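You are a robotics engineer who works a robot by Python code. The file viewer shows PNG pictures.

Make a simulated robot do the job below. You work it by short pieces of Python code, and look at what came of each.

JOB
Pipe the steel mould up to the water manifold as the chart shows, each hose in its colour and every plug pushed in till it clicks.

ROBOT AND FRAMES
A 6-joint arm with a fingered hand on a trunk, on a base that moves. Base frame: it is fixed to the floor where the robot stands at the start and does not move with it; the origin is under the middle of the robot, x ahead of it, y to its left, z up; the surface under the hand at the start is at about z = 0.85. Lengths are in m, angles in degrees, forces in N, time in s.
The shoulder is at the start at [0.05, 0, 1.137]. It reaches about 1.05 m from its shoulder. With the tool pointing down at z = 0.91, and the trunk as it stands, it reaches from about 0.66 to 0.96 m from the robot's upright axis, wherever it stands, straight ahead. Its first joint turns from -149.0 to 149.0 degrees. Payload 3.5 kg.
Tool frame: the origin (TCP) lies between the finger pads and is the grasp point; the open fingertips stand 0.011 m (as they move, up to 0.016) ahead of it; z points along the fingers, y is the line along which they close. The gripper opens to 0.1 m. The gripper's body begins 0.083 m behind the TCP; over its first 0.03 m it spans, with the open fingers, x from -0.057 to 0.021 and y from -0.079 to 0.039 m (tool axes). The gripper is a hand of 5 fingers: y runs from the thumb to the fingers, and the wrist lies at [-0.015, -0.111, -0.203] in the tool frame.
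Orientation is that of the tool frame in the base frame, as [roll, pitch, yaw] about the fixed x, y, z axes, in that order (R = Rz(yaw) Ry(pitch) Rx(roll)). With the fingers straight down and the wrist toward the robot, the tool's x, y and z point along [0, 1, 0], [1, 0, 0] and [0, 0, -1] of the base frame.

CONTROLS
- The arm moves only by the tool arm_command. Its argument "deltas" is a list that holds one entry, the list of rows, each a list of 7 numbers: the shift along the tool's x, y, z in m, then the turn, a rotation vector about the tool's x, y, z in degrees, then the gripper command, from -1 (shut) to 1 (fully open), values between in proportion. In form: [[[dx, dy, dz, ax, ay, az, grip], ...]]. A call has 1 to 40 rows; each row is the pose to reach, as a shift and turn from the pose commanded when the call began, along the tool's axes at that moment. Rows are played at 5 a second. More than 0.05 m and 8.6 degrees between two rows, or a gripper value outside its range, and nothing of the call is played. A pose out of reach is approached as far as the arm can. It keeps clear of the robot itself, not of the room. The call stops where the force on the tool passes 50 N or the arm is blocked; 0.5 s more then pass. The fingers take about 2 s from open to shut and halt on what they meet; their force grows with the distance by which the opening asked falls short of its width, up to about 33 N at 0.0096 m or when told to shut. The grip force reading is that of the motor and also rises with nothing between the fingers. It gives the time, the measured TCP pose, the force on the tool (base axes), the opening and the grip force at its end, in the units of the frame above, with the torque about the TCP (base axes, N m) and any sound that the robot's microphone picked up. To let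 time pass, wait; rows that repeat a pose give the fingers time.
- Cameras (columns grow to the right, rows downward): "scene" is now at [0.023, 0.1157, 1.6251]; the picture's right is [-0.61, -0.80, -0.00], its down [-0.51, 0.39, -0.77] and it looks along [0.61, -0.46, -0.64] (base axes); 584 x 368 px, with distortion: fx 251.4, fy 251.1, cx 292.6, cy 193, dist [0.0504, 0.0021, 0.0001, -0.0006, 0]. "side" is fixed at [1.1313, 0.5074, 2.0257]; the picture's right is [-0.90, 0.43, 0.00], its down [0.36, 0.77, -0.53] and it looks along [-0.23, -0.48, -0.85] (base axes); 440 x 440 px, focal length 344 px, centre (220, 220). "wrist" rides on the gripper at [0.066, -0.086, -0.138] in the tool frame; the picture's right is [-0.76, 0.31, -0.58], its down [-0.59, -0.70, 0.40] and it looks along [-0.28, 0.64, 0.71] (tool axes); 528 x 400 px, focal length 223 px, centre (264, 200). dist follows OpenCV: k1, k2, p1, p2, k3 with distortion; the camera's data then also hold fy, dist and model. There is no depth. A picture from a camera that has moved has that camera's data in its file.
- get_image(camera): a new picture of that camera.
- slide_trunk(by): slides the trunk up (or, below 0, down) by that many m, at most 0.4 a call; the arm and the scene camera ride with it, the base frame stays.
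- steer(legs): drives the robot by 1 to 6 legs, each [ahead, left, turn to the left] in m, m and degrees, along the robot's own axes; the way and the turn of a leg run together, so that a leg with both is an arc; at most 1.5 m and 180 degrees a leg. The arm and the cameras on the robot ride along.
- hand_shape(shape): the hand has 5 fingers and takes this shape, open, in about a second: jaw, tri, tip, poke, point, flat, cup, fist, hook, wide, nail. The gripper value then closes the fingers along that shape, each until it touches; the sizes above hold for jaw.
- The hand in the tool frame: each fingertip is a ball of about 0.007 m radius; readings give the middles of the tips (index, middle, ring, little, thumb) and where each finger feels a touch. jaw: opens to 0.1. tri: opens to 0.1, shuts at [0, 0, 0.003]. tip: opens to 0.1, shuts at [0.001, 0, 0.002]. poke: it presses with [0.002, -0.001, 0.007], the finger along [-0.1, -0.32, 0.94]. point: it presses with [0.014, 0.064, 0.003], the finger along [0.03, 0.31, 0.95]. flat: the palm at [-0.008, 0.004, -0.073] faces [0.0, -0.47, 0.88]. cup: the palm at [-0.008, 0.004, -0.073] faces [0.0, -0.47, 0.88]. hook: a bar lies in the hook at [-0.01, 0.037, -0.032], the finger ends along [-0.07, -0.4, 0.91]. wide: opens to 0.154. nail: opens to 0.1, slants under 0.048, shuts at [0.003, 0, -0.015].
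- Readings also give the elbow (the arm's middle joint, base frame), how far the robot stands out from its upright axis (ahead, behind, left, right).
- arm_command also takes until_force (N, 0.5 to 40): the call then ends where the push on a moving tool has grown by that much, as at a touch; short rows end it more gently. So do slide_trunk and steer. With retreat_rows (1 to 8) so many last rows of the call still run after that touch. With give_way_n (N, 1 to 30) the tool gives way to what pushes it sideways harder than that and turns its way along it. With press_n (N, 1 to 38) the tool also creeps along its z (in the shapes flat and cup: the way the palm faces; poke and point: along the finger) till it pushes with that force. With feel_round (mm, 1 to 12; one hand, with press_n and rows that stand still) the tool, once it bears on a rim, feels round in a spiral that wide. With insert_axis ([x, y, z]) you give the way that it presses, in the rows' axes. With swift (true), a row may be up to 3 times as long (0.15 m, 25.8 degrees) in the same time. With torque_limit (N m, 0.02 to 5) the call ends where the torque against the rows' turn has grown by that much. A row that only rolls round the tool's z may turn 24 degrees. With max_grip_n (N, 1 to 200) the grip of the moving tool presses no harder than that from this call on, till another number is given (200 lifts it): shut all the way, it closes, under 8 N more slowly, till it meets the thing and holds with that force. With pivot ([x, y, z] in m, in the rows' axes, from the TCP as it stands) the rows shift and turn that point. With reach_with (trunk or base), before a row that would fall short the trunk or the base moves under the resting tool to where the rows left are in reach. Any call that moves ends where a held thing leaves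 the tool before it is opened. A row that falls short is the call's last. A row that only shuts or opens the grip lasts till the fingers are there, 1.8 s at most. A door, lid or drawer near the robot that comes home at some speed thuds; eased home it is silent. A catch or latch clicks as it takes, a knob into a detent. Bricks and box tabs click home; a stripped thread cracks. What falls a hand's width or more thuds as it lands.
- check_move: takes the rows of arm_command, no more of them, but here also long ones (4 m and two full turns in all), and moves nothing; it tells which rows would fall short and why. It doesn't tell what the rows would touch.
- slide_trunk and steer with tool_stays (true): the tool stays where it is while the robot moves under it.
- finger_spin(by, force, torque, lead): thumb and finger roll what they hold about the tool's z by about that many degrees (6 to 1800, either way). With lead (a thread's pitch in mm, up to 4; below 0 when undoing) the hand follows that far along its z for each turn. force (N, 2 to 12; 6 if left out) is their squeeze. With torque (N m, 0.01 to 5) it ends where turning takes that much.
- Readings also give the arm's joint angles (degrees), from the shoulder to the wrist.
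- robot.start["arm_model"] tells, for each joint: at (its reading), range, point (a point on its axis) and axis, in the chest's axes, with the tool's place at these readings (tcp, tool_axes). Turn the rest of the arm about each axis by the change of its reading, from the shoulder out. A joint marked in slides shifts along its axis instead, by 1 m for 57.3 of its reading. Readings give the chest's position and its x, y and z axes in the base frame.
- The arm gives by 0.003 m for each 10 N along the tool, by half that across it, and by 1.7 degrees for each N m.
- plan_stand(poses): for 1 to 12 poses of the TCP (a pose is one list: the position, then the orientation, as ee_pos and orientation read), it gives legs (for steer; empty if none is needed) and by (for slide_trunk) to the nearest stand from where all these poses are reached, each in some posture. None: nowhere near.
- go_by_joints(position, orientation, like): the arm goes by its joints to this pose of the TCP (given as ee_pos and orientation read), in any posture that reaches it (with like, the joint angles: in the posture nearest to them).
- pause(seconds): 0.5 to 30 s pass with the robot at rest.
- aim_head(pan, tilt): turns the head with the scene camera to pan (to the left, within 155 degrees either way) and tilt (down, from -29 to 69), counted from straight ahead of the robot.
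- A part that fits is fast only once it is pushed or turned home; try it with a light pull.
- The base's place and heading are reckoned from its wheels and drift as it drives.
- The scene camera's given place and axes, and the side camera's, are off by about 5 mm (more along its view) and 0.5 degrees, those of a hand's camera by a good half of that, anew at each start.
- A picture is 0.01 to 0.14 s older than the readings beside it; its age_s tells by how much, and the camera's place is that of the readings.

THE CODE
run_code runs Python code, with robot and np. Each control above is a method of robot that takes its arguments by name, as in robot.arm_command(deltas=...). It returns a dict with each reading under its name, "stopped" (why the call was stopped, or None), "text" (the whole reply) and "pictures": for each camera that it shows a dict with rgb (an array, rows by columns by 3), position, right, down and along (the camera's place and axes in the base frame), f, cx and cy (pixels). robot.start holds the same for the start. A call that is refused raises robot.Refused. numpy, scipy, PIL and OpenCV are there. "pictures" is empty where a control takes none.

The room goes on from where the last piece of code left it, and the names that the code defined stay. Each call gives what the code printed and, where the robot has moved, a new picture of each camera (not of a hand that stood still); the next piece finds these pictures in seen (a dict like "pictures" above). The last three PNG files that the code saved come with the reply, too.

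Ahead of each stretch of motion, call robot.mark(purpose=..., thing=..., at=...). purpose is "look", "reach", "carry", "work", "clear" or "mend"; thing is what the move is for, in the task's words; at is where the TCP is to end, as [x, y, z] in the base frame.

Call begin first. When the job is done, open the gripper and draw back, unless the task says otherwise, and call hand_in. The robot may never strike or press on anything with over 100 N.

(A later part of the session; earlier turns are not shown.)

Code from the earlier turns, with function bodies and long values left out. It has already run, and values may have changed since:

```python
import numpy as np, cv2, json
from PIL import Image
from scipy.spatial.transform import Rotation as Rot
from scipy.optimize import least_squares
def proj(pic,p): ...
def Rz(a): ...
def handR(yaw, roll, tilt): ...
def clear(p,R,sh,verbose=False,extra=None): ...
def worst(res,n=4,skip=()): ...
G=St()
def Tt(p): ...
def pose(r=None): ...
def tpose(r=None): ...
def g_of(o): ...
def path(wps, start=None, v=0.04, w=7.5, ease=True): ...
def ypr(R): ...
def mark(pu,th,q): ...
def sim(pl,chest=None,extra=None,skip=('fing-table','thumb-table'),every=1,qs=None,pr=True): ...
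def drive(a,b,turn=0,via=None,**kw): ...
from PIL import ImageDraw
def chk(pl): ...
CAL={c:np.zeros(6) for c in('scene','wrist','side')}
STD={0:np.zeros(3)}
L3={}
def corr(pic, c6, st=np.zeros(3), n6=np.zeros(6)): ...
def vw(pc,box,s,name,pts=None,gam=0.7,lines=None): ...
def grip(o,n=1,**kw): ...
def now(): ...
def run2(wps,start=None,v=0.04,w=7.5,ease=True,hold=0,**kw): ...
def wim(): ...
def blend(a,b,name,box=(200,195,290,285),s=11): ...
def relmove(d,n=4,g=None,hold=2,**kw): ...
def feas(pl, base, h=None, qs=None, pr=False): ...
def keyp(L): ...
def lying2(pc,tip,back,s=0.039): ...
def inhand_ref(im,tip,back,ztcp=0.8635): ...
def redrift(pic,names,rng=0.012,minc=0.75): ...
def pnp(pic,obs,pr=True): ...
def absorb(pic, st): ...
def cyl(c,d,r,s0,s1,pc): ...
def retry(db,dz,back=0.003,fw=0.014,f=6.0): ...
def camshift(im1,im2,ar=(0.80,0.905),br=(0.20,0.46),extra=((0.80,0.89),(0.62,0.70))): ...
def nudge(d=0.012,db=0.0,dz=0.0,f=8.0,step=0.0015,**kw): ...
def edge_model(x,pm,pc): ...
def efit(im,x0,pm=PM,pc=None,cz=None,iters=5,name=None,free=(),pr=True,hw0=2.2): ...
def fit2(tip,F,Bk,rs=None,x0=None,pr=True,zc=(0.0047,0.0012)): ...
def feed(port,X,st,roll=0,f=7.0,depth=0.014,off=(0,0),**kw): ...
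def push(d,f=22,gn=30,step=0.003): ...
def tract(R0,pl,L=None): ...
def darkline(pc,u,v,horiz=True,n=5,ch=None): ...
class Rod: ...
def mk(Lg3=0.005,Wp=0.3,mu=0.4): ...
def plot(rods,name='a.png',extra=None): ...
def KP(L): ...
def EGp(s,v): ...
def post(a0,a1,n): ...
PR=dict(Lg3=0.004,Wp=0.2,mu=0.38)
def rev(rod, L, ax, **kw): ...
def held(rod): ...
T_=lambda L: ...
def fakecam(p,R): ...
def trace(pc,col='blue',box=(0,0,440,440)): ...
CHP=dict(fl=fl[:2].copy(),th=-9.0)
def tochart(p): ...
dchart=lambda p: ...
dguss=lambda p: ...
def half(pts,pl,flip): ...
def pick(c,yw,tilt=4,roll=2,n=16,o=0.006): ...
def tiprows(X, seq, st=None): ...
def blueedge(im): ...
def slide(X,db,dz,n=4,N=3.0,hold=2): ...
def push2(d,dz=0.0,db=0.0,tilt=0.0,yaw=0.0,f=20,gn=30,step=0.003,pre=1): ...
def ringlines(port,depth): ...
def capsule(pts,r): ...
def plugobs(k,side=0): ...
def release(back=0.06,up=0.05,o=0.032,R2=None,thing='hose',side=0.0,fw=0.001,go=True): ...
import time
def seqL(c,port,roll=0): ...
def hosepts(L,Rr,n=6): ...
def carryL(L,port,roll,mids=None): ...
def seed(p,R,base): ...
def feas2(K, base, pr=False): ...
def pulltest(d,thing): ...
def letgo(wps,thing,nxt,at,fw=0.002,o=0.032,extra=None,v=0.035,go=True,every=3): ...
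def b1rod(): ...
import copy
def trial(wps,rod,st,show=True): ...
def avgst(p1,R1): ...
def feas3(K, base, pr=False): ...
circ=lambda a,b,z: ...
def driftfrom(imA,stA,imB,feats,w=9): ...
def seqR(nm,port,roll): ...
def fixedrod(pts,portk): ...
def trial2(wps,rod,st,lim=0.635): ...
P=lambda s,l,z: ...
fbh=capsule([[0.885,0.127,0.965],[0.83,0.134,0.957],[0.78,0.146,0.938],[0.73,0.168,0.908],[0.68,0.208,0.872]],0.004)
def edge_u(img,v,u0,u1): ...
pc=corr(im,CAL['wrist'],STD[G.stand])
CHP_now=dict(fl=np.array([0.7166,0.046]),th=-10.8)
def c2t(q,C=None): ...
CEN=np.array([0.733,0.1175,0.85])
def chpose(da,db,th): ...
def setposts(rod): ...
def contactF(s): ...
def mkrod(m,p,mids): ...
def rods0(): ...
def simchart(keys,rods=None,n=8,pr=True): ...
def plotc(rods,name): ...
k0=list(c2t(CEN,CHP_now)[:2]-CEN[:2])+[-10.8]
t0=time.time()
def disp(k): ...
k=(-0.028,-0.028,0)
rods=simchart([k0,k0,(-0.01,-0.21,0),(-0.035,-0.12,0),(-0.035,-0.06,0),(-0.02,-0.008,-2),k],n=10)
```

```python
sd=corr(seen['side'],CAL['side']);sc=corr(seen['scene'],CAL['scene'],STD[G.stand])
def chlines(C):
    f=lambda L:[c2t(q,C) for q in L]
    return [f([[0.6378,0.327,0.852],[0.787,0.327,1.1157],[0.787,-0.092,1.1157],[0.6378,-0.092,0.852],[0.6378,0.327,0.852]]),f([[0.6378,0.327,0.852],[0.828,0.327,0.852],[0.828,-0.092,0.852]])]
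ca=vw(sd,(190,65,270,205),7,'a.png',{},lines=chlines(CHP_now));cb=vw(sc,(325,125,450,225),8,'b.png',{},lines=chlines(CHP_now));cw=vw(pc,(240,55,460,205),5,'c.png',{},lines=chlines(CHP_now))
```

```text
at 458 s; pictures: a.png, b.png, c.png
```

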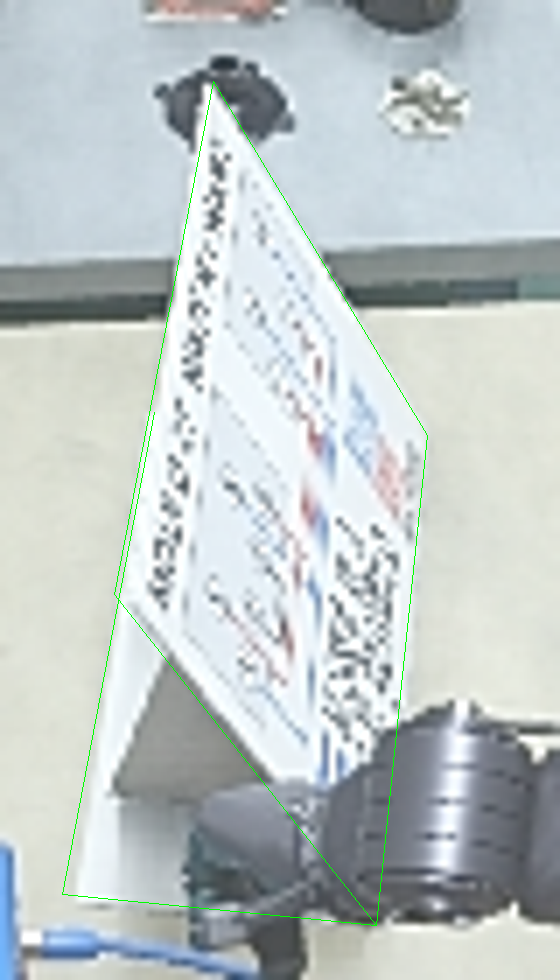

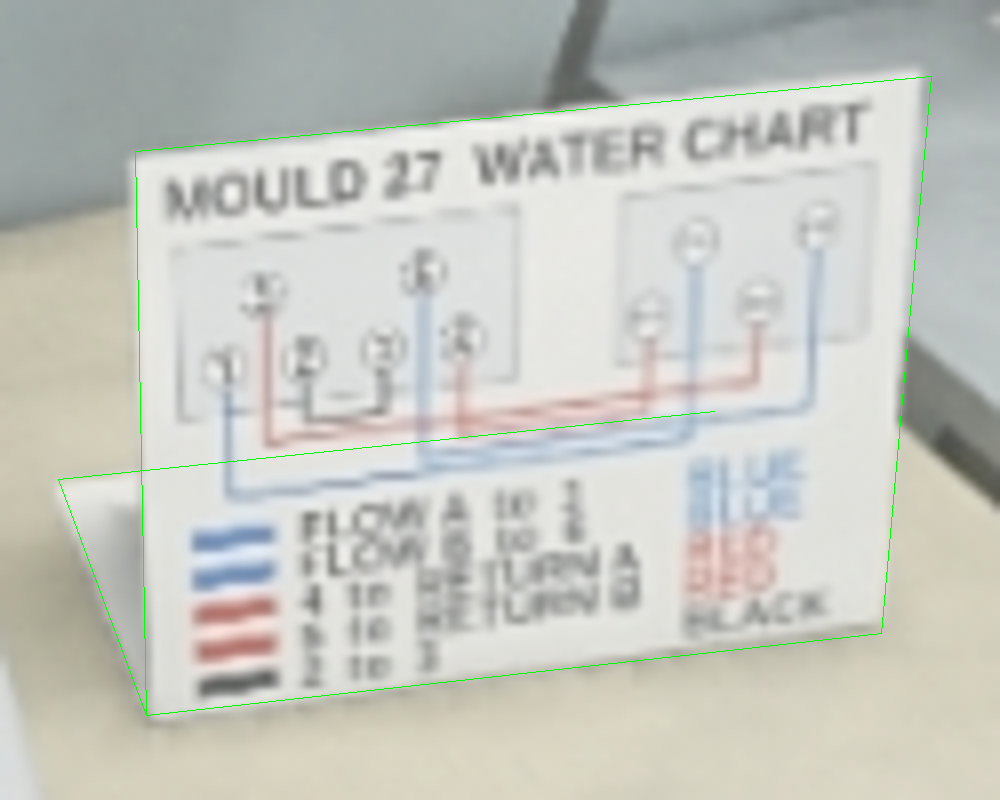

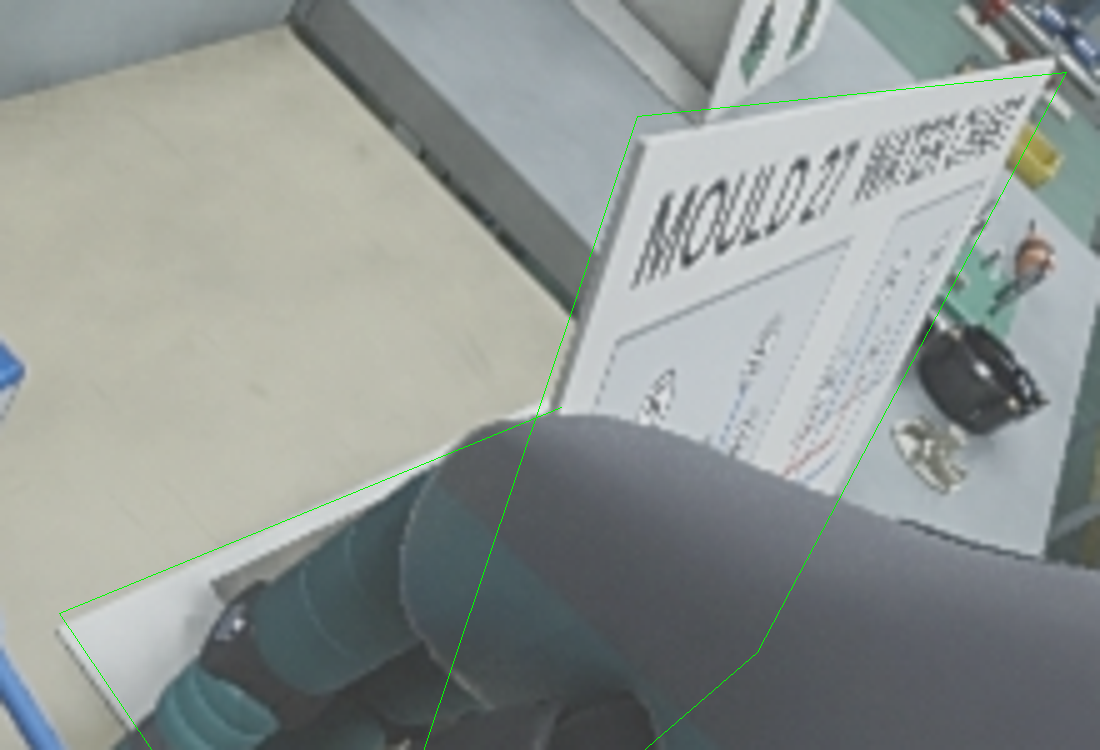

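```python
CPT=dict(TL=[0.787,0.327,1.1157],TR=[0.787,-0.092,1.1157],BL=[0.6378,0.327,0.852],BR=[0.6378,-0.092,0.852],RL=[0.828,0.327,0.852])
def fitchart(obs,k=(0,0,0)):
    f=lambda k:np.concatenate([(proj(p_,c2t(CPT[n_],chpose(*k)))-np.array(u))/s_ for p_,n_,u,s_ in obs])
    s=least_squares(f,k,x_scale=[1e-3,1e-3,1]);print('chart (da,db,th)',s.x.round(4),'res',s.fun.round(1),'disp',disp(s.x));return s.x
kc=fitchart([(pc,'TL',cw(645,140),1),(pc,'TR',cw(1055,59),1),(pc,'RL',cw(57,628),1),(sc,'TL',cb(133,155),.7),(sc,'TR',cb(922,69),.7),(sc,'BL',cb(147,718),.7),(sc,'BR',cb(882,634),.7),(sd,'TL',ca(122,598),.7),(sd,'TR',ca(208,82),.7),(sd,'RL',ca(75,895),.7)],k0)
CHP_now=chpose(*kc);CHP.update(CHP_now);print(CHP)
GP=np.array([0.7785,0.169,1.0935]);UP=np.array([0.492,0,0.8704])
def gpose(k,up=0.0,dz=0.0): C=chpose(*k);return c2t(GP+UP*up,C)+[0,0,dz],handR(90+k[2],-29.5,0)
keys=[kc,(-0.01,-0.21,2),(-0.04,-0.12,10),(-0.04,-0.05,12),(-0.02,0.005,10),(-0.03,-0.012,10)]
K=[(*gpose(kc,0.07),0)]+[(*gpose(k),0) for k in keys]+[(*gpose(keys[-1],0.08),0)]
for b_ in(0.2,0.24,0.28):
  for a_ in(0.10,0.13,0.15): print(a_,b_,feas3(K,(a_,b_,1.21))[0])
```

```text
chart (da,db,th) [ 0.0379 -0.2937 -9.4139] res [ 0.5 -1.   0.6  1.2  0.5 -0.2  0.1  0.5 -0.1  0.5  0.8  0.9 -0.7 -1.2
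  0.4  0.2 -0.6  0.4 -1.   1.1] disp [0.281, 0.289, 0.296, 0.305, 0.311]
{'fl': array([0.7113, 0.046 ]), 'th': np.float64(-9.413901352445906)}
0.1 0.2 {'slide': -0.602, 'bend': 16.147, 'j5': 160.589, 'j7': 145.626, 'j1': 97.464, 'clr': -0.005}
0.13 0.2 {'slide': 0.877, 'bend': 15.393, 'j5': 160.487, 'j7': 144.821, 'j1': 96.363, 'clr': -0.005}
0.15 0.2 {'slide': 1.853, 'bend': 14.852, 'j5': 160.414, 'j7': 144.24, 'j1': 95.585, 'clr': -0.005}
0.1 0.24 {'slide': -1.685, 'bend': 16.135, 'j5': 160.186, 'j7': 142.163, 'j1': 94.914, 'clr': -0.005}
0.13 0.24 {'slide': -0.241, 'bend': 15.389, 'j5': 160.071, 'j7': 141.214, 'j1': 93.756, 'clr': -0.005}
0.15 0.24 {'slide': 0.712, 'bend': 14.855, 'j5': 159.988, 'j7': 140.531, 'j1': 92.94, 'clr': -0.005}
0.1 0.28 {'slide': -2.851, 'bend': 16.153, 'j5': 159.813, 'j7': 138.845, 'j1': 92.494, 'clr': -0.005}
0.13 0.28 {'slide': -1.441, 'bend': 15.422, 'j5': 159.689, 'j7': 137.771, 'j1': 91.29, 'clr': -0.005}
0.15 0.28 {'slide': -0.513, 'bend': 14.899, 'j5': 159.6, 'j7': 137.002, 'j1': 90.444, 'clr': -0.005}
at 458 s; pictures: none, as the robot has not moved
```

```python
b0=Tt([*G.r['robot x, y, heading'][:2],0]);tgt=np.array([0.155,0.18,0]);dv=tgt-b0;print(b0,dv)
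hp,hR=gpose(kc,0.085);pre=hp-dv;print(hp,pre)
st=tpose();wps=[([0.835,0.16,1.14],handR(45,-14,5),g_of(0.036)),(pre,hR,g_of(0.04))]
pl=path(wps,start=st);sim(pl,every=3,extra={'FBh':fbh});ok=chk(pl)
worst_={}
for t in np.linspace(0,1,9):
    res,_=clear(pre+dv*t,hR,b0+dv*t+[0.05,0,1.21])
    for k,v in res.items(): worst_[k]=min(worst_.get(k,9),v)
print(worst(worst_,4,()))
if ok and min(worst_.values())>0.012:
    mark('reach','chart (to put it back)',gpose(kc)[0]);r=run2(wps,start=st)
    if r['stopped'] is None:
        r=drive(0.155,0.18);G.stand=9;STD[9]=STD[8].copy();im=wim();pc=corr(im,CAL['wrist'],STD[9]);cw=vw(pc,(0,0,528,400),2,'a.png',{},lines=chlines(CHP_now))
```

```text
[0.145  0.3627 0.    ] [ 0.01   -0.1827  0.    ]
[ 0.8655 -0.1397  1.1675] [0.8555 0.043  1.1675]
0 [0.82  0.204 1.065] [ 33.  96.   5. -23. -72.  61.] 0.0 [('fing-manif', 0.0953), ('fing-FBh', 0.0999)]
3 [0.832 0.171 1.131] [ 39. 103.   8.  -9. -79.  34.] 0.0 [('fing-chart', 0.0821), ('palm-chart', 0.1056)]
6 [0.843 0.127 1.155] [ 44. 105.  11.  -1. -87.  11.] 0.0 [('fing-chart', 0.0512), ('palm-chart', 0.0856)]
9 [0.852 0.068 1.166] [ 48. 104.  15.   2. -94. -11.] 0.0 [('fing-chart', 0.0298), ('thumb-chart', 0.0652)]
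11 [0.856 0.043 1.167] [ 50. 104.  17.   2. -97. -19.] 0.0 [('fing-chart', 0.0262), ('thumb-chart', 0.0511)]
worst [('fing-chart', 0.0262), ('thumb-chart', 0.0511), ('palm-chart', 0.0838), ('fing-manif', 0.0953), ('fing-FBh', 0.0999)]
every row is in reach
[('fing-chart', 0.0262), ('thumb-chart', 0.0427), ('palm-chart', 0.0925), ('fing-gusset', 0.0929)]
t 460.5 stop None TCP(table) [0.8557 0.0413 1.1676] yaw/roll/tilt [ 80.6 -29.7   0.6] F [-1.2  0.1 -0.3] open 0.0376 gf 0.0 q [49.6, 104.0, 0.0, 17.0, 2.8, -97.1, -18.4]
   joints allow a turn about the tool's z of [90.0, -30.0]
t 462.2 stop None TCP(table) [ 0.8632 -0.1361  1.168 ] yaw/roll/tilt [ 80.5 -29.7   0.6] F [-0.  -0.4  0.8] open 0.0376 gf 0.1 q [49.5, 104.1, 0.0, 17.0, 2.8, -97.1, -18.2]
base(table) [0.1534 0.1847 0.    ] [0.2005, 0.1112, -0.3] chest [0.1554 0.1885 1.2112]
at 462 s; pictures: scene, wrist, side, a.png
```

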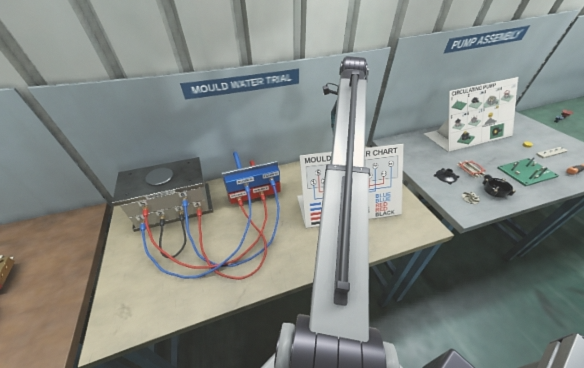

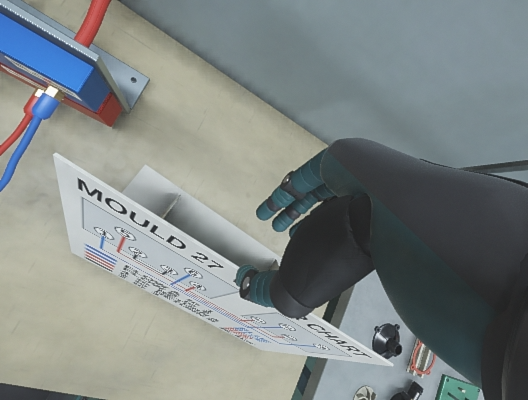

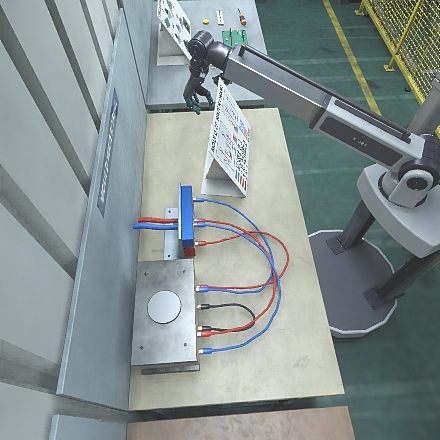

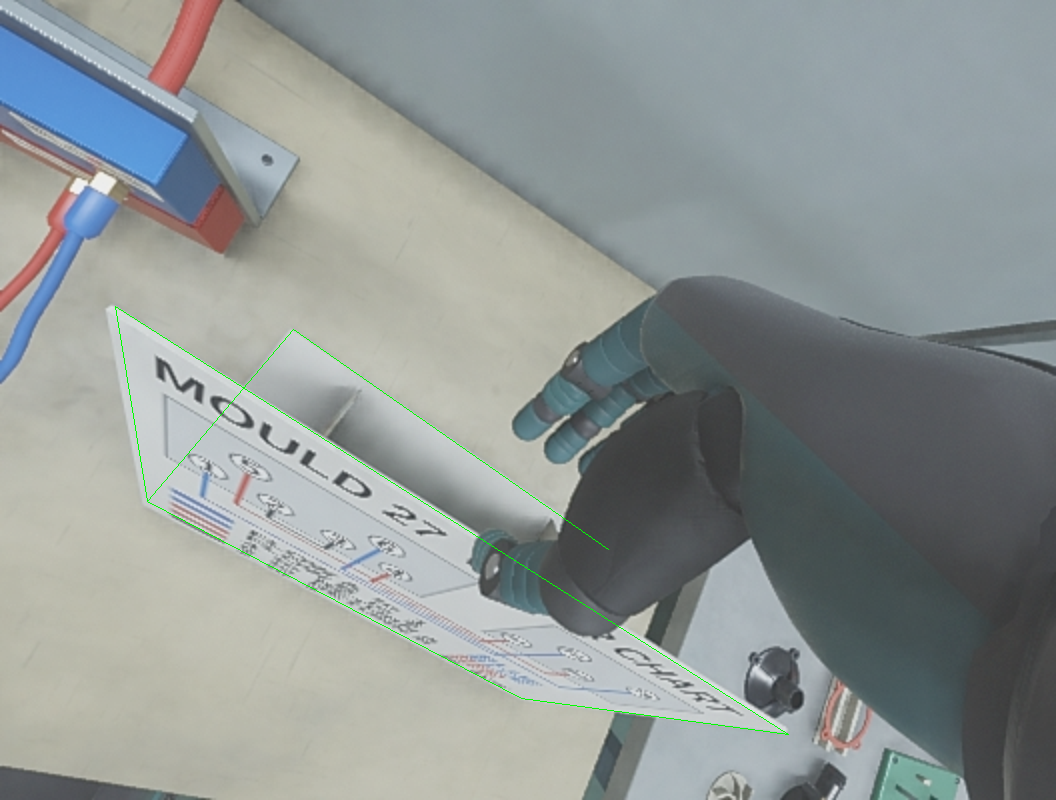

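```python
kc=fitchart([(pc,'TL',cw(107,308),1),(pc,'TR',cw(787,733),1),(pc,'RL',cw(292,329),1),(pc,'BL',cw(145,503),1),(pc,'BR',cw(521,698),1)],kc);CHP.update(chpose(*kc))
gp,gR=gpose(kc);gp=gp-gR@[0,0.001,0]
st=now();wps=[(gp+gR@[0,0,-0.045],gR,g_of(0.036)),(gp,gR,g_of(0.024))]
if chk(path(wps,start=st,v=0.02)):
    r=run2(wps,start=st,v=0.02,until_force=4.0)
    if r['stopped'] is None:
        grip(0.0,n=6,max_grip_n=24)
        if G.r['gripper_force']<10: grip(0.0,n=3,max_grip_n=24)
```

```text
chart (da,db,th) [ 0.0374 -0.2922 -9.14  ] res [ 0.2 -0.1  0.   0.  -0.6  0.5  0.1 -0.1 -0.2 -0.2] disp [0.28, 0.288, 0.295, 0.304, 0.309]
every row is in reach
t 466.0 stop None TCP(table) [ 0.8226 -0.1312  1.0949] yaw/roll/tilt [ 80.8 -29.6  -0. ] F [-1.4 -0.3  0.9] open 0.023 gf 0.1 q [50.6, 99.2, 0.0, 14.0, 2.5, -92.3, -20.1]
   joints allow a turn about the tool's z of [100.0, -30.0]
t 468.2 stop None TCP(table) [ 0.8227 -0.1315  1.0949] yaw/roll/tilt [ 81.2 -29.8   0.3] F [ 1.  -0.7  0.9] open 0.0002 gf 23.6 q [50.7, 99.2, 0.0, 14.0, 2.8, -92.4, -20.4]
   mean force [-0.07, -0.09, 0.16]
   touch [[0.0044, -0.0003, 0.0016], [-0.0145, -0.0002, 0.0036], [-0.0267, 0.0006, 0.0004], [-0.0429, -0.0018, -0.0112], [-0.0007, -0.0033, 0.0024]]
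   joints allow a turn about the tool's z of [100.0, -30.0]
tips [[0.0042, 0.004, 0.0016], [-0.0135, 0.0041, 0.0036], [-0.0268, 0.0047, -0.0001], [-0.0428, 0.0043, -0.0119], [-0.0011, -0.0068, 0.0032]]
at 468 s; pictures: scene, wrist, side
```

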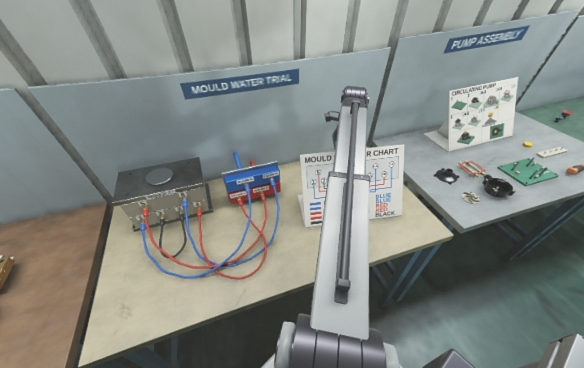

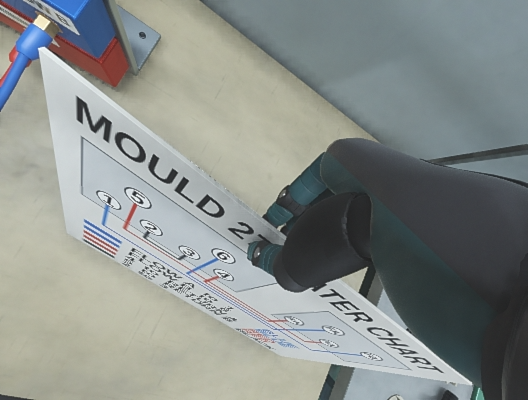

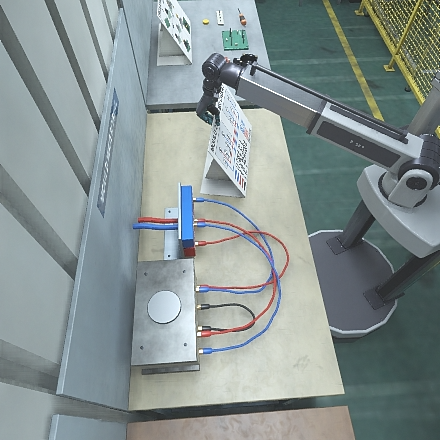

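```python
st=tpose();p0,R0=gpose(kc);offp=R0.T@(st[0]-p0);offR=R0.T@st[1];print(offp,Rot.from_matrix(offR).as_rotvec(degrees=True))
def hpose(k,dz=0.0):
    p,R=gpose(k,dz=dz);return p+R@offp,R@offR
kfin=(-0.03,-0.012,10)
mark('carry','chart back to its place',hpose(kfin)[0])
wps=[hpose((0.0,-0.245,-1),-0.0002),hpose((-0.04,-0.15,9),-0.0003)]
pl=path(wps,start=st,v=0.012,w=2.5);print(len(pl))
if chk(pl):
    r=run2(wps,start=st,v=0.012,w=2.5,hold=2);cmd=wps[-1]
    im=wim();sd=corr(robot.get_image(camera='side')['pictures']['side'],CAL['side']);sc=corr(robot.get_image(camera='scene')['pictures']['scene'],CAL['scene'],STD[9]);C=chpose(-0.04,-0.15,9)
    ca=vw(sd,(180,100,310,370),4,'a.png',{},lines=chlines(C));cb=vw(sc,(120,130,400,300),4,'b.png',{},lines=chlines(C))
```

```text
[-0.0005 -0.0013 -0.0009] [ 0.3004  0.1905 -0.2718]
18
every row is in reach
t 472.3 stop None TCP(table) [0.7289 0.0242 1.0948] yaw/roll/tilt [ 98.9 -29.4  -0.1] F [ 0.2 -2.2  4.2] open 0.0002 gf 23.8 q [41.2, 101.5, 0.0, 5.6, 3.6, -94.8, -28.6]
   mean force [0.07, -1.56, 3.41]
   touch [[0.0074, 0.0007, 0.0003], [-0.0127, -0.002, 0.0041], [-0.0273, -0.0034, -0.0009], None, [0.0003, -0.0033, 0.0033]]
   joints allow a turn about the tool's z of [100.0, -20.0]
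at 472 s; pictures: scene, wrist, side, a.png, b.png
```

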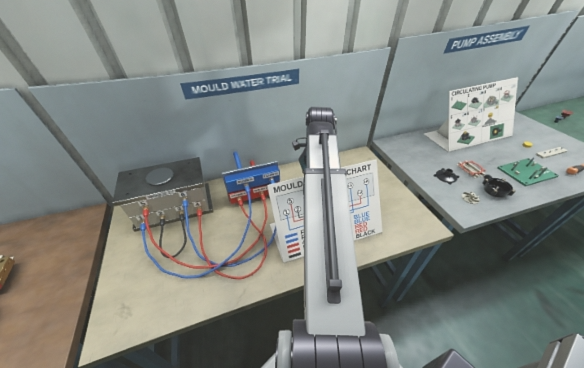

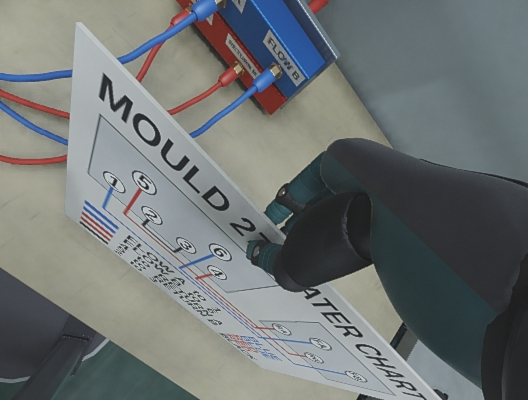

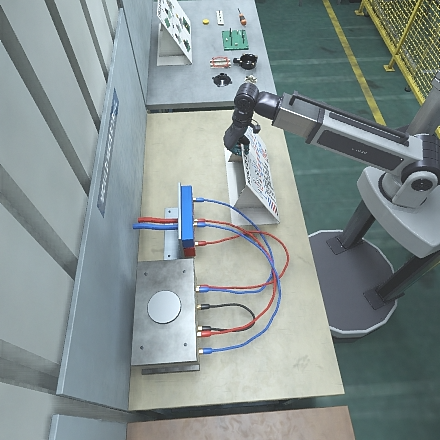

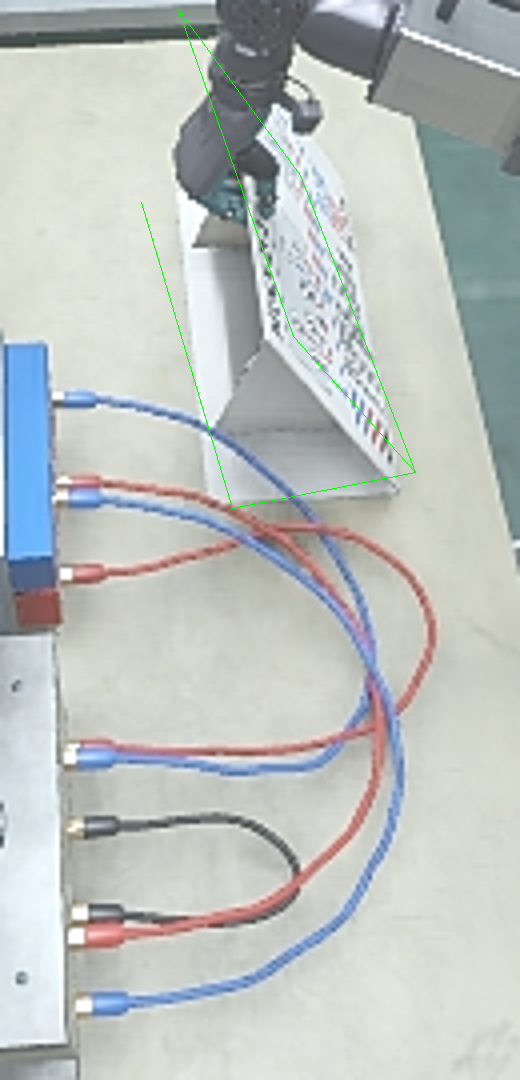

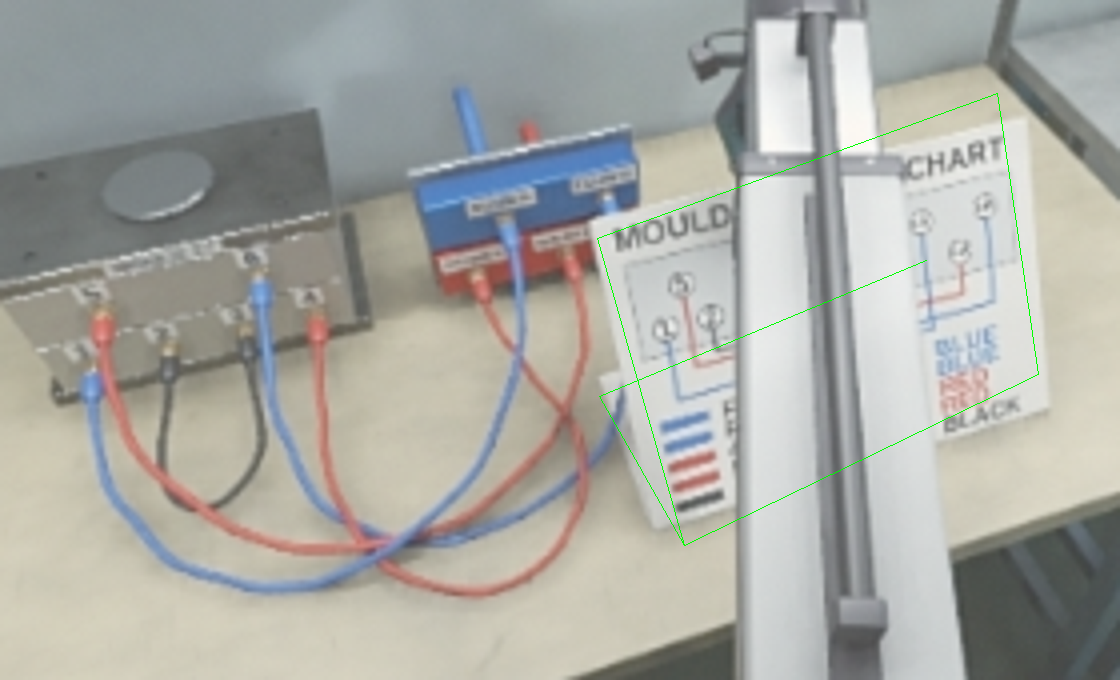

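```python
pc=corr(im,CAL['wrist'],STD[9])
k1=fitchart([(pc,'TL',(77,22),1),(pc,'BL',(66,212),1),(pc,'BR',(262,368),1),(sc,'TL',cb(590,222),.7),(sc,'TR',cb(1026,119),.7),(sc,'BL',cb(654,528),.7),(sc,'BR',cb(1050,412),.7),(sd,'TL',ca(266,342),.7),(sd,'BL',ca(399,487),.7),(sd,'RL',ca(208,503),.7)],(-0.04,-0.15,0))
print(G.r['torque'],np.array(G.r['mean force'])@G.RT)
```

```text
chart (da,db,th) [-0.0497 -0.1438  0.0567] res [ 0.4  0.8 -0.4  0.6 -1.8 -2.2 -0.  -0.6 -0.1 -0.4 -0.3  1.7 -1.1 -0.4
 -0.  -1.1 -0.6  2.3 -0.1  0.5] disp [0.152, 0.152, 0.152, 0.152, 0.152]
[0.02, 0.0, -0.05] [ 0.6344 -1.4269  3.41  ]
at 472 s; pictures: none, as the robot has not moved
```

```python
_dc,_dg=dchart,dguss
dchart=lambda p:_dc(p)+0.006;dguss=lambda p:_dg(p)+0.006
t0=time.time();base_=simchart([tuple(k1),tuple(k1),(-0.045,-0.10,3)],n=6,pr=False)
for k in [(-0.041,-0.004,0),(-0.03,-0.028,0),(-0.015,-0.038,0),(-0.036,-0.012,6),(-0.026,-0.022,6),(-0.034,-0.006,12),(-0.024,-0.015,12),(-0.03,-0.002,18)]:
    ov=(k[0]+0.008,k[1]+0.022,k[2]);rr=copy.deepcopy(base_)
    simchart([(-0.045,-0.10,3),(-0.04,-0.055,k[2]),ov],rods=rr,n=12,pr=False);print(disp(k),end=' ');simchart([ov,k],rods=rr,n=6)
print(time.time()-t0)
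dchart,dguss=_dc,_dg;CHP.update(chpose(*k1))
```

```text
[0.041, 0.041, 0.041, 0.041, 0.041] [-0.041 -0.004  0.   ] F [-0.75 -0.63 -0.21] Mz 0.048 [[-0.52, -0.33], [-0.23, -0.31], [0.0, 0.0], [0.0, 0.0]]
[0.041, 0.041, 0.041, 0.041, 0.041] [-0.03  -0.028  0.   ] F [-0.49 -0.75 -0.14] Mz 0.009 [[-0.37, -0.53], [-0.11, -0.22], [0.0, 0.0], [0.0, 0.0]]
[0.041, 0.041, 0.041, 0.041, 0.041] [-0.015 -0.038  0.   ] F [-0.51 -0.88 -0.14] Mz 0.006 [[-0.43, -0.62], [-0.08, -0.26], [0.0, 0.0], [0.0, 0.0]]
[0.042, 0.039, 0.038, 0.037, 0.037] [-0.036 -0.012  6.   ] F [-0.52 -0.66 -0.16] Mz 0.029 [[-0.41, -0.37], [-0.11, -0.29], [0.0, 0.0], [0.0, 0.0]]
[0.041, 0.037, 0.034, 0.031, 0.029] [-0.026 -0.022  6.   ] F [-0.65 -0.65 -0.2 ] Mz 0.049 [[-0.39, -0.46], [-0.26, -0.19], [0.0, 0.0], [0.0, 0.0]]
[0.041, 0.036, 0.035, 0.036, 0.039] [-0.034 -0.006 12.   ] F [-0.54 -0.56 -0.18] Mz 0.047 [[-0.41, -0.32], [-0.13, -0.25], [0.0, 0.0], [0.0, 0.0]]
[0.041, 0.033, 0.028, 0.025, 0.027] [-0.024 -0.015 12.   ] F [-0.7  -0.51 -0.22] Mz 0.073 [[-0.38, -0.4], [-0.31, -0.12], [0.0, 0.0], [0.0, 0.0]]
[0.04, 0.032, 0.03, 0.036, 0.044] [-0.03  -0.002 18.   ] F [-0.63 -0.39 -0.2 ] Mz 0.076 [[-0.45, -0.23], [-0.18, -0.17], [0.0, 0.0], [0.0, 0.0]]
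33.32549071311951
at 472 s; pictures: none, as the robot has not moved
```

```python
def regrasp_rel(k):
    global offp,offR
    st=tpose();p0,R0=gpose(k);offp=R0.T@(st[0]-p0);offR=R0.T@st[1];return st
def chartmove(ks,dz=0.0,v=0.008):
    st=regrasp_rel(ks[0]);wps=[hpose(k,dz) for k in ks[1:]];pl=path(wps,start=st,v=v,w=2)
    assert chk(pl);r=run2(wps,start=st,v=v,w=2,hold=3);print('mean F',(np.array(r['mean force'])@G.RT).round(2),'torque',r['torque']);return r
def chartlook(k):
    global im,pc,sd,sc,ca,cb
    im=wim();pc=corr(im,CAL['wrist'],STD[G.stand]);sd=corr(robot.get_image(camera='side')['pictures']['side'],CAL['side']);sc=corr(robot.get_image(camera='scene')['pictures']['scene'],CAL['scene'],STD[G.stand]);C=chpose(*k)
    ca=vw(sd,(180,110,320,370),4,'a.png',{},lines=chlines(C));cb=vw(sc,(100,130,380,310),4,'b.png',{},lines=chlines(C))
r=chartmove([k1,(-0.044,-0.11,4),(-0.04,-0.05,8)],dz=0.0006);chartlook((-0.04,-0.05,8))
```

```text
every row is in reach
t 476.0 stop None TCP(table) [0.7299 0.1232 1.0947] yaw/roll/tilt [106.7 -29.5  -0.3] F [-0.5 -3.4  4.1] open 0.0002 gf 23.7 q [31.0, 101.9, 0.0, 4.4, 3.1, -95.3, -26.5]
   mean force [-0.98, -2.45, 3.25]
   touch [[0.0068, 0.0006, 0.0007], [-0.0123, -0.0021, 0.0036], [-0.0271, -0.0031, 0.0006], None, [-0.001, -0.0032, 0.0028]]
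   joints allow a turn about the tool's z of [100.0, -20.0]
mean F [-0.02 -2.64  3.25] torque [0.03, 0.03, -0.02]
at 476 s; pictures: scene, wrist, side, a.png, b.png
```

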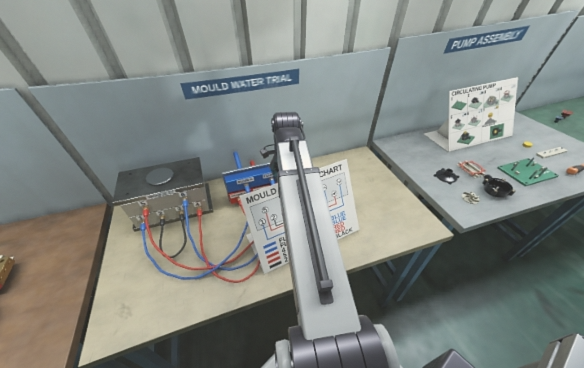

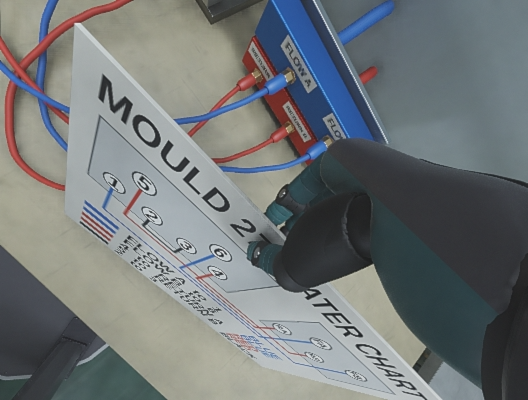

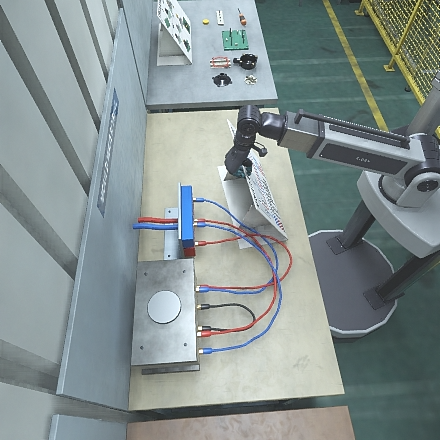

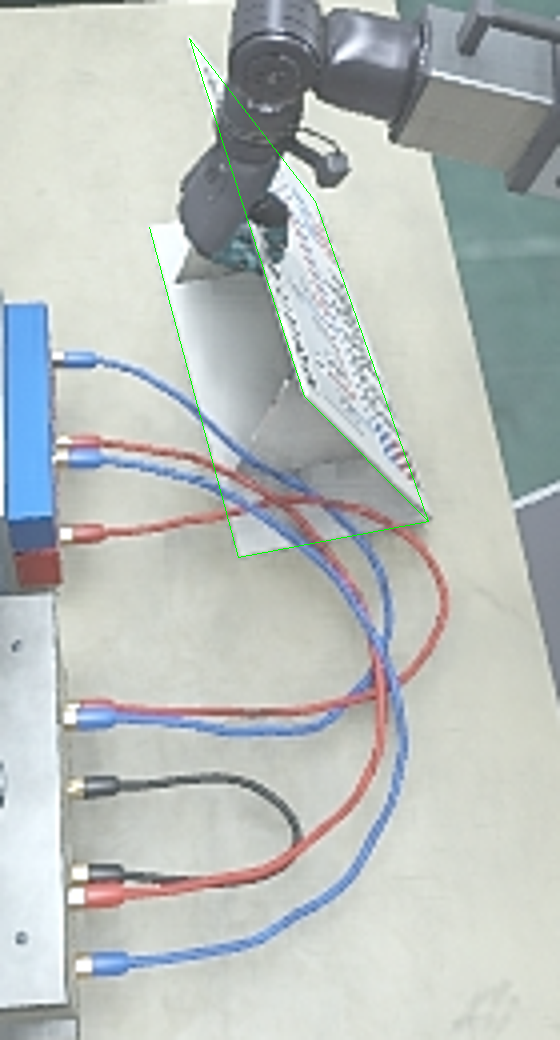

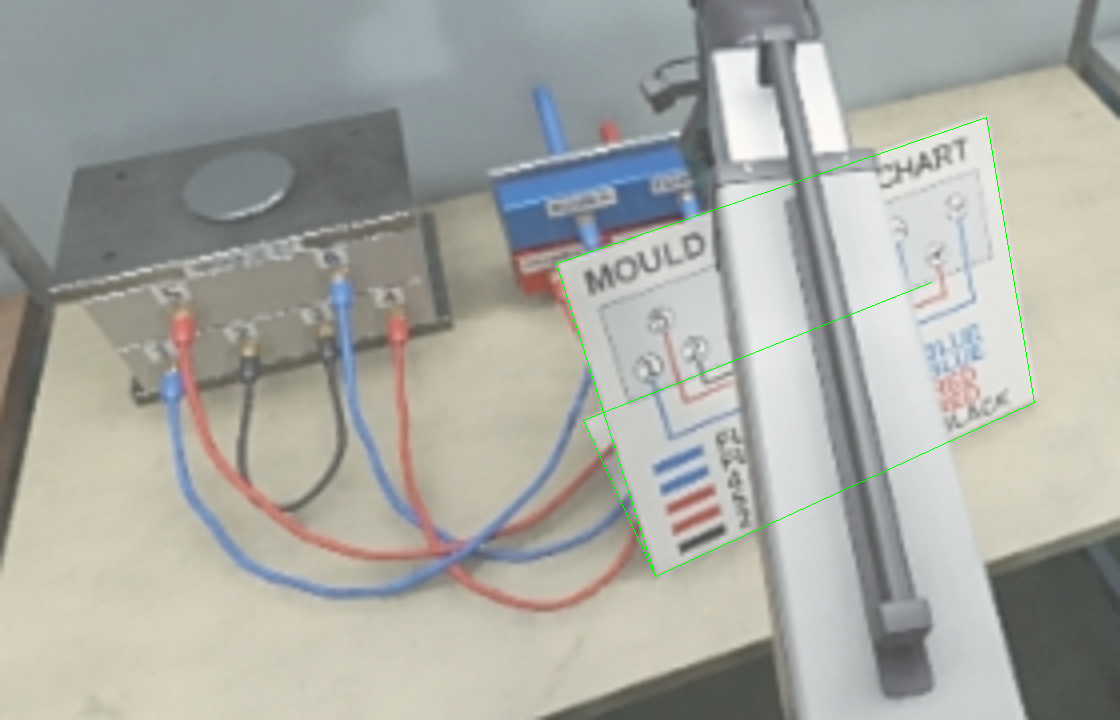

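```python
k2=fitchart([(pc,'TL',(76.5,22.5),1),(pc,'BL',(65,212),1),(sc,'TL',cb(556,262),.7),(sc,'TR',cb(987,117),.7),(sc,'BL',cb(654,576),.7),(sc,'BR',cb(1034,403),.7),(sd,'TL',ca(304,397),.7),(sd,'BL',ca(430,520),.7),(sd,'RL',ca(240,557),.7)],(-0.04,-0.05,8))
kfin=(-0.031,-0.005,12)
r=chartmove([k2,(-0.027,0.018,11),kfin],dz=0.0008,v=0.007);chartlook(kfin)
```

```text
chart (da,db,th) [-0.0408 -0.0513  8.1164] res [ 0.  -0.6  0.2 -0.6  0.8  0.9  0.2  0.   1.2  0.6  0.7 -0.3  0.5 -0.7
 -0.  -0.1 -0.2 -0.3] disp [0.076, 0.07, 0.066, 0.06, 0.056]
every row is in reach
t 479.9 stop None TCP(table) [0.7366 0.173  1.0949] yaw/roll/tilt [110.8 -29.5  -0.2] F [-1.2  0.3  1.3] open 0.0002 gf 23.8 q [25.8, 101.9, 0.0, 4.4, 3.1, -95.1, -25.3]
   mean force [-1.13, 0.54, -0.03]
   touch [[0.0048, -0.0003, 0.0009], [-0.008, -0.001, 0.0042], [-0.0267, -0.0025, 0.0008], [-0.0405, -0.0038, -0.0127], [-0.0008, -0.0027, 0.0024]]
   joints allow a turn about the tool's z of [100.0, -20.0]
mean F [-1.25  0.09 -0.03] torque [0.01, 0.07, 0.04]
at 480 s; pictures: scene, wrist, side, a.png, b.png
```

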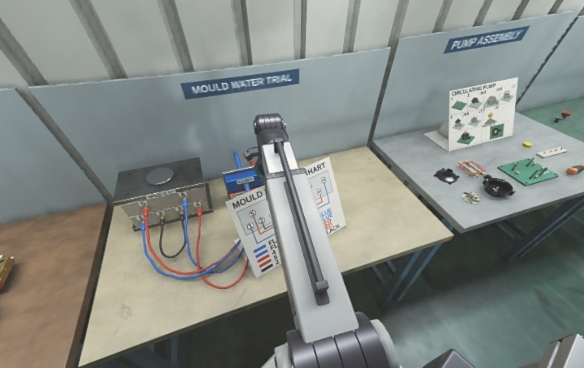

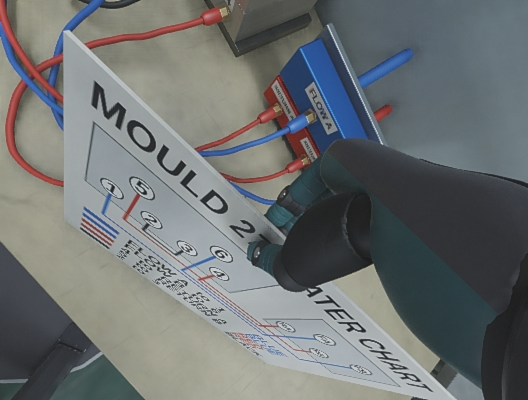

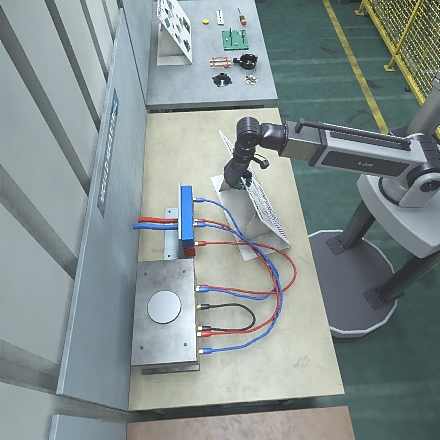

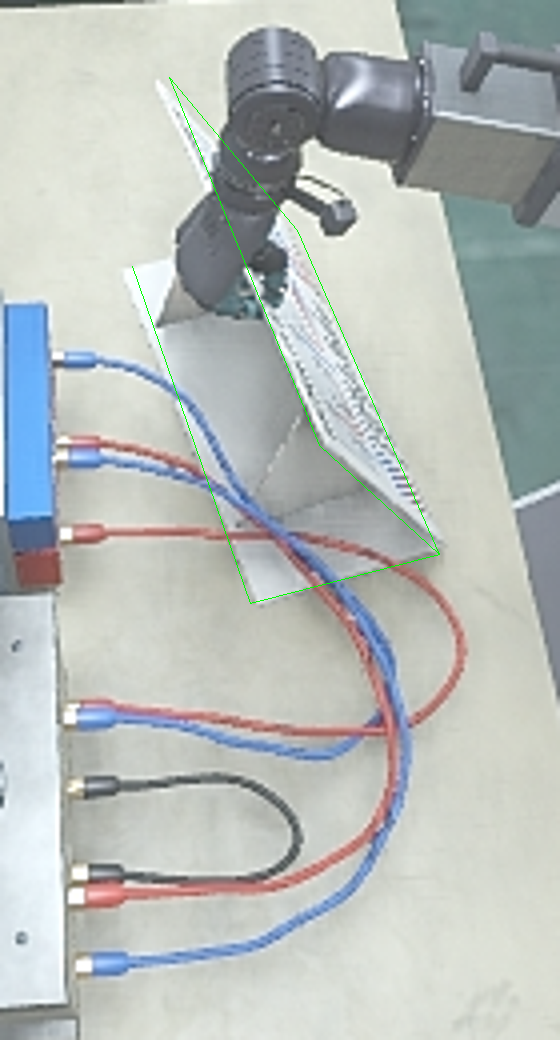

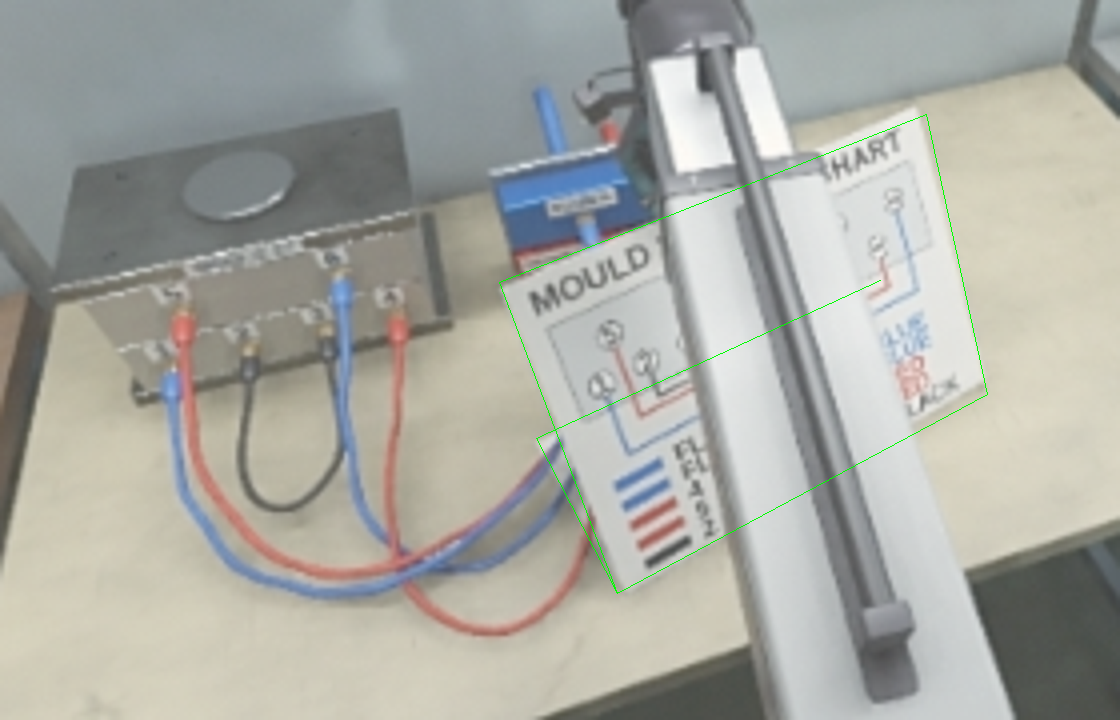

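```python
k3=fitchart([(pc,'TL',(64.5,30.5),1),(pc,'BL',(64,219),1),(sc,'TL',cb(498,284),.7),(sc,'TR',cb(916,107),.7),(sc,'BL',cb(617,595),.7),(sc,'BR',cb(984,383),.7),(sd,'TL',ca(326,445),.7),(sd,'TR',ca(157,80),.7),(sd,'BL',ca(447,547),.7),(sd,'RL',ca(252,603),.7)],kfin)
imh=im
mark('clear','chart',tpose()[0])
r=grip(0.034,n=8);chartlook(k3);blend(imh,im,'c.png',box=(0,0,528,400),s=2)
```

```text
chart (da,db,th) [-0.0282 -0.0053 14.4096] res [ 0.2 -0.9  1.3 -0.5  1.2  1.5  0.6  0.6  3.   0.6  0.   0.7  0.4 -0.1
  0.6  0.4 -1.2  0.3  2.   0.6] disp [0.038, 0.031, 0.029, 0.031, 0.036]
t 482.9 stop None TCP(table) [0.737 0.173 1.095] yaw/roll/tilt [110.8 -29.4  -0.1] F [-0.5  0.2  0.2] open 0.0351 gf 0.2 q [25.8, 102.0, 0.0, 4.4, 3.1, -95.1, -25.3]
   mean force [-0.23, 0.03, -0.04]
   joints allow a turn about the tool's z of [100.0, -20.0]
tips [[0.0058, 0.0238, 0.0042], [-0.0109, 0.0245, 0.0038], [-0.0285, 0.0247, 0.0], [-0.0433, 0.0257, -0.0111], [-0.0004, -0.0254, 0.0024]]
at 483 s; pictures: scene, wrist, side, a.png, b.png, c.png
```

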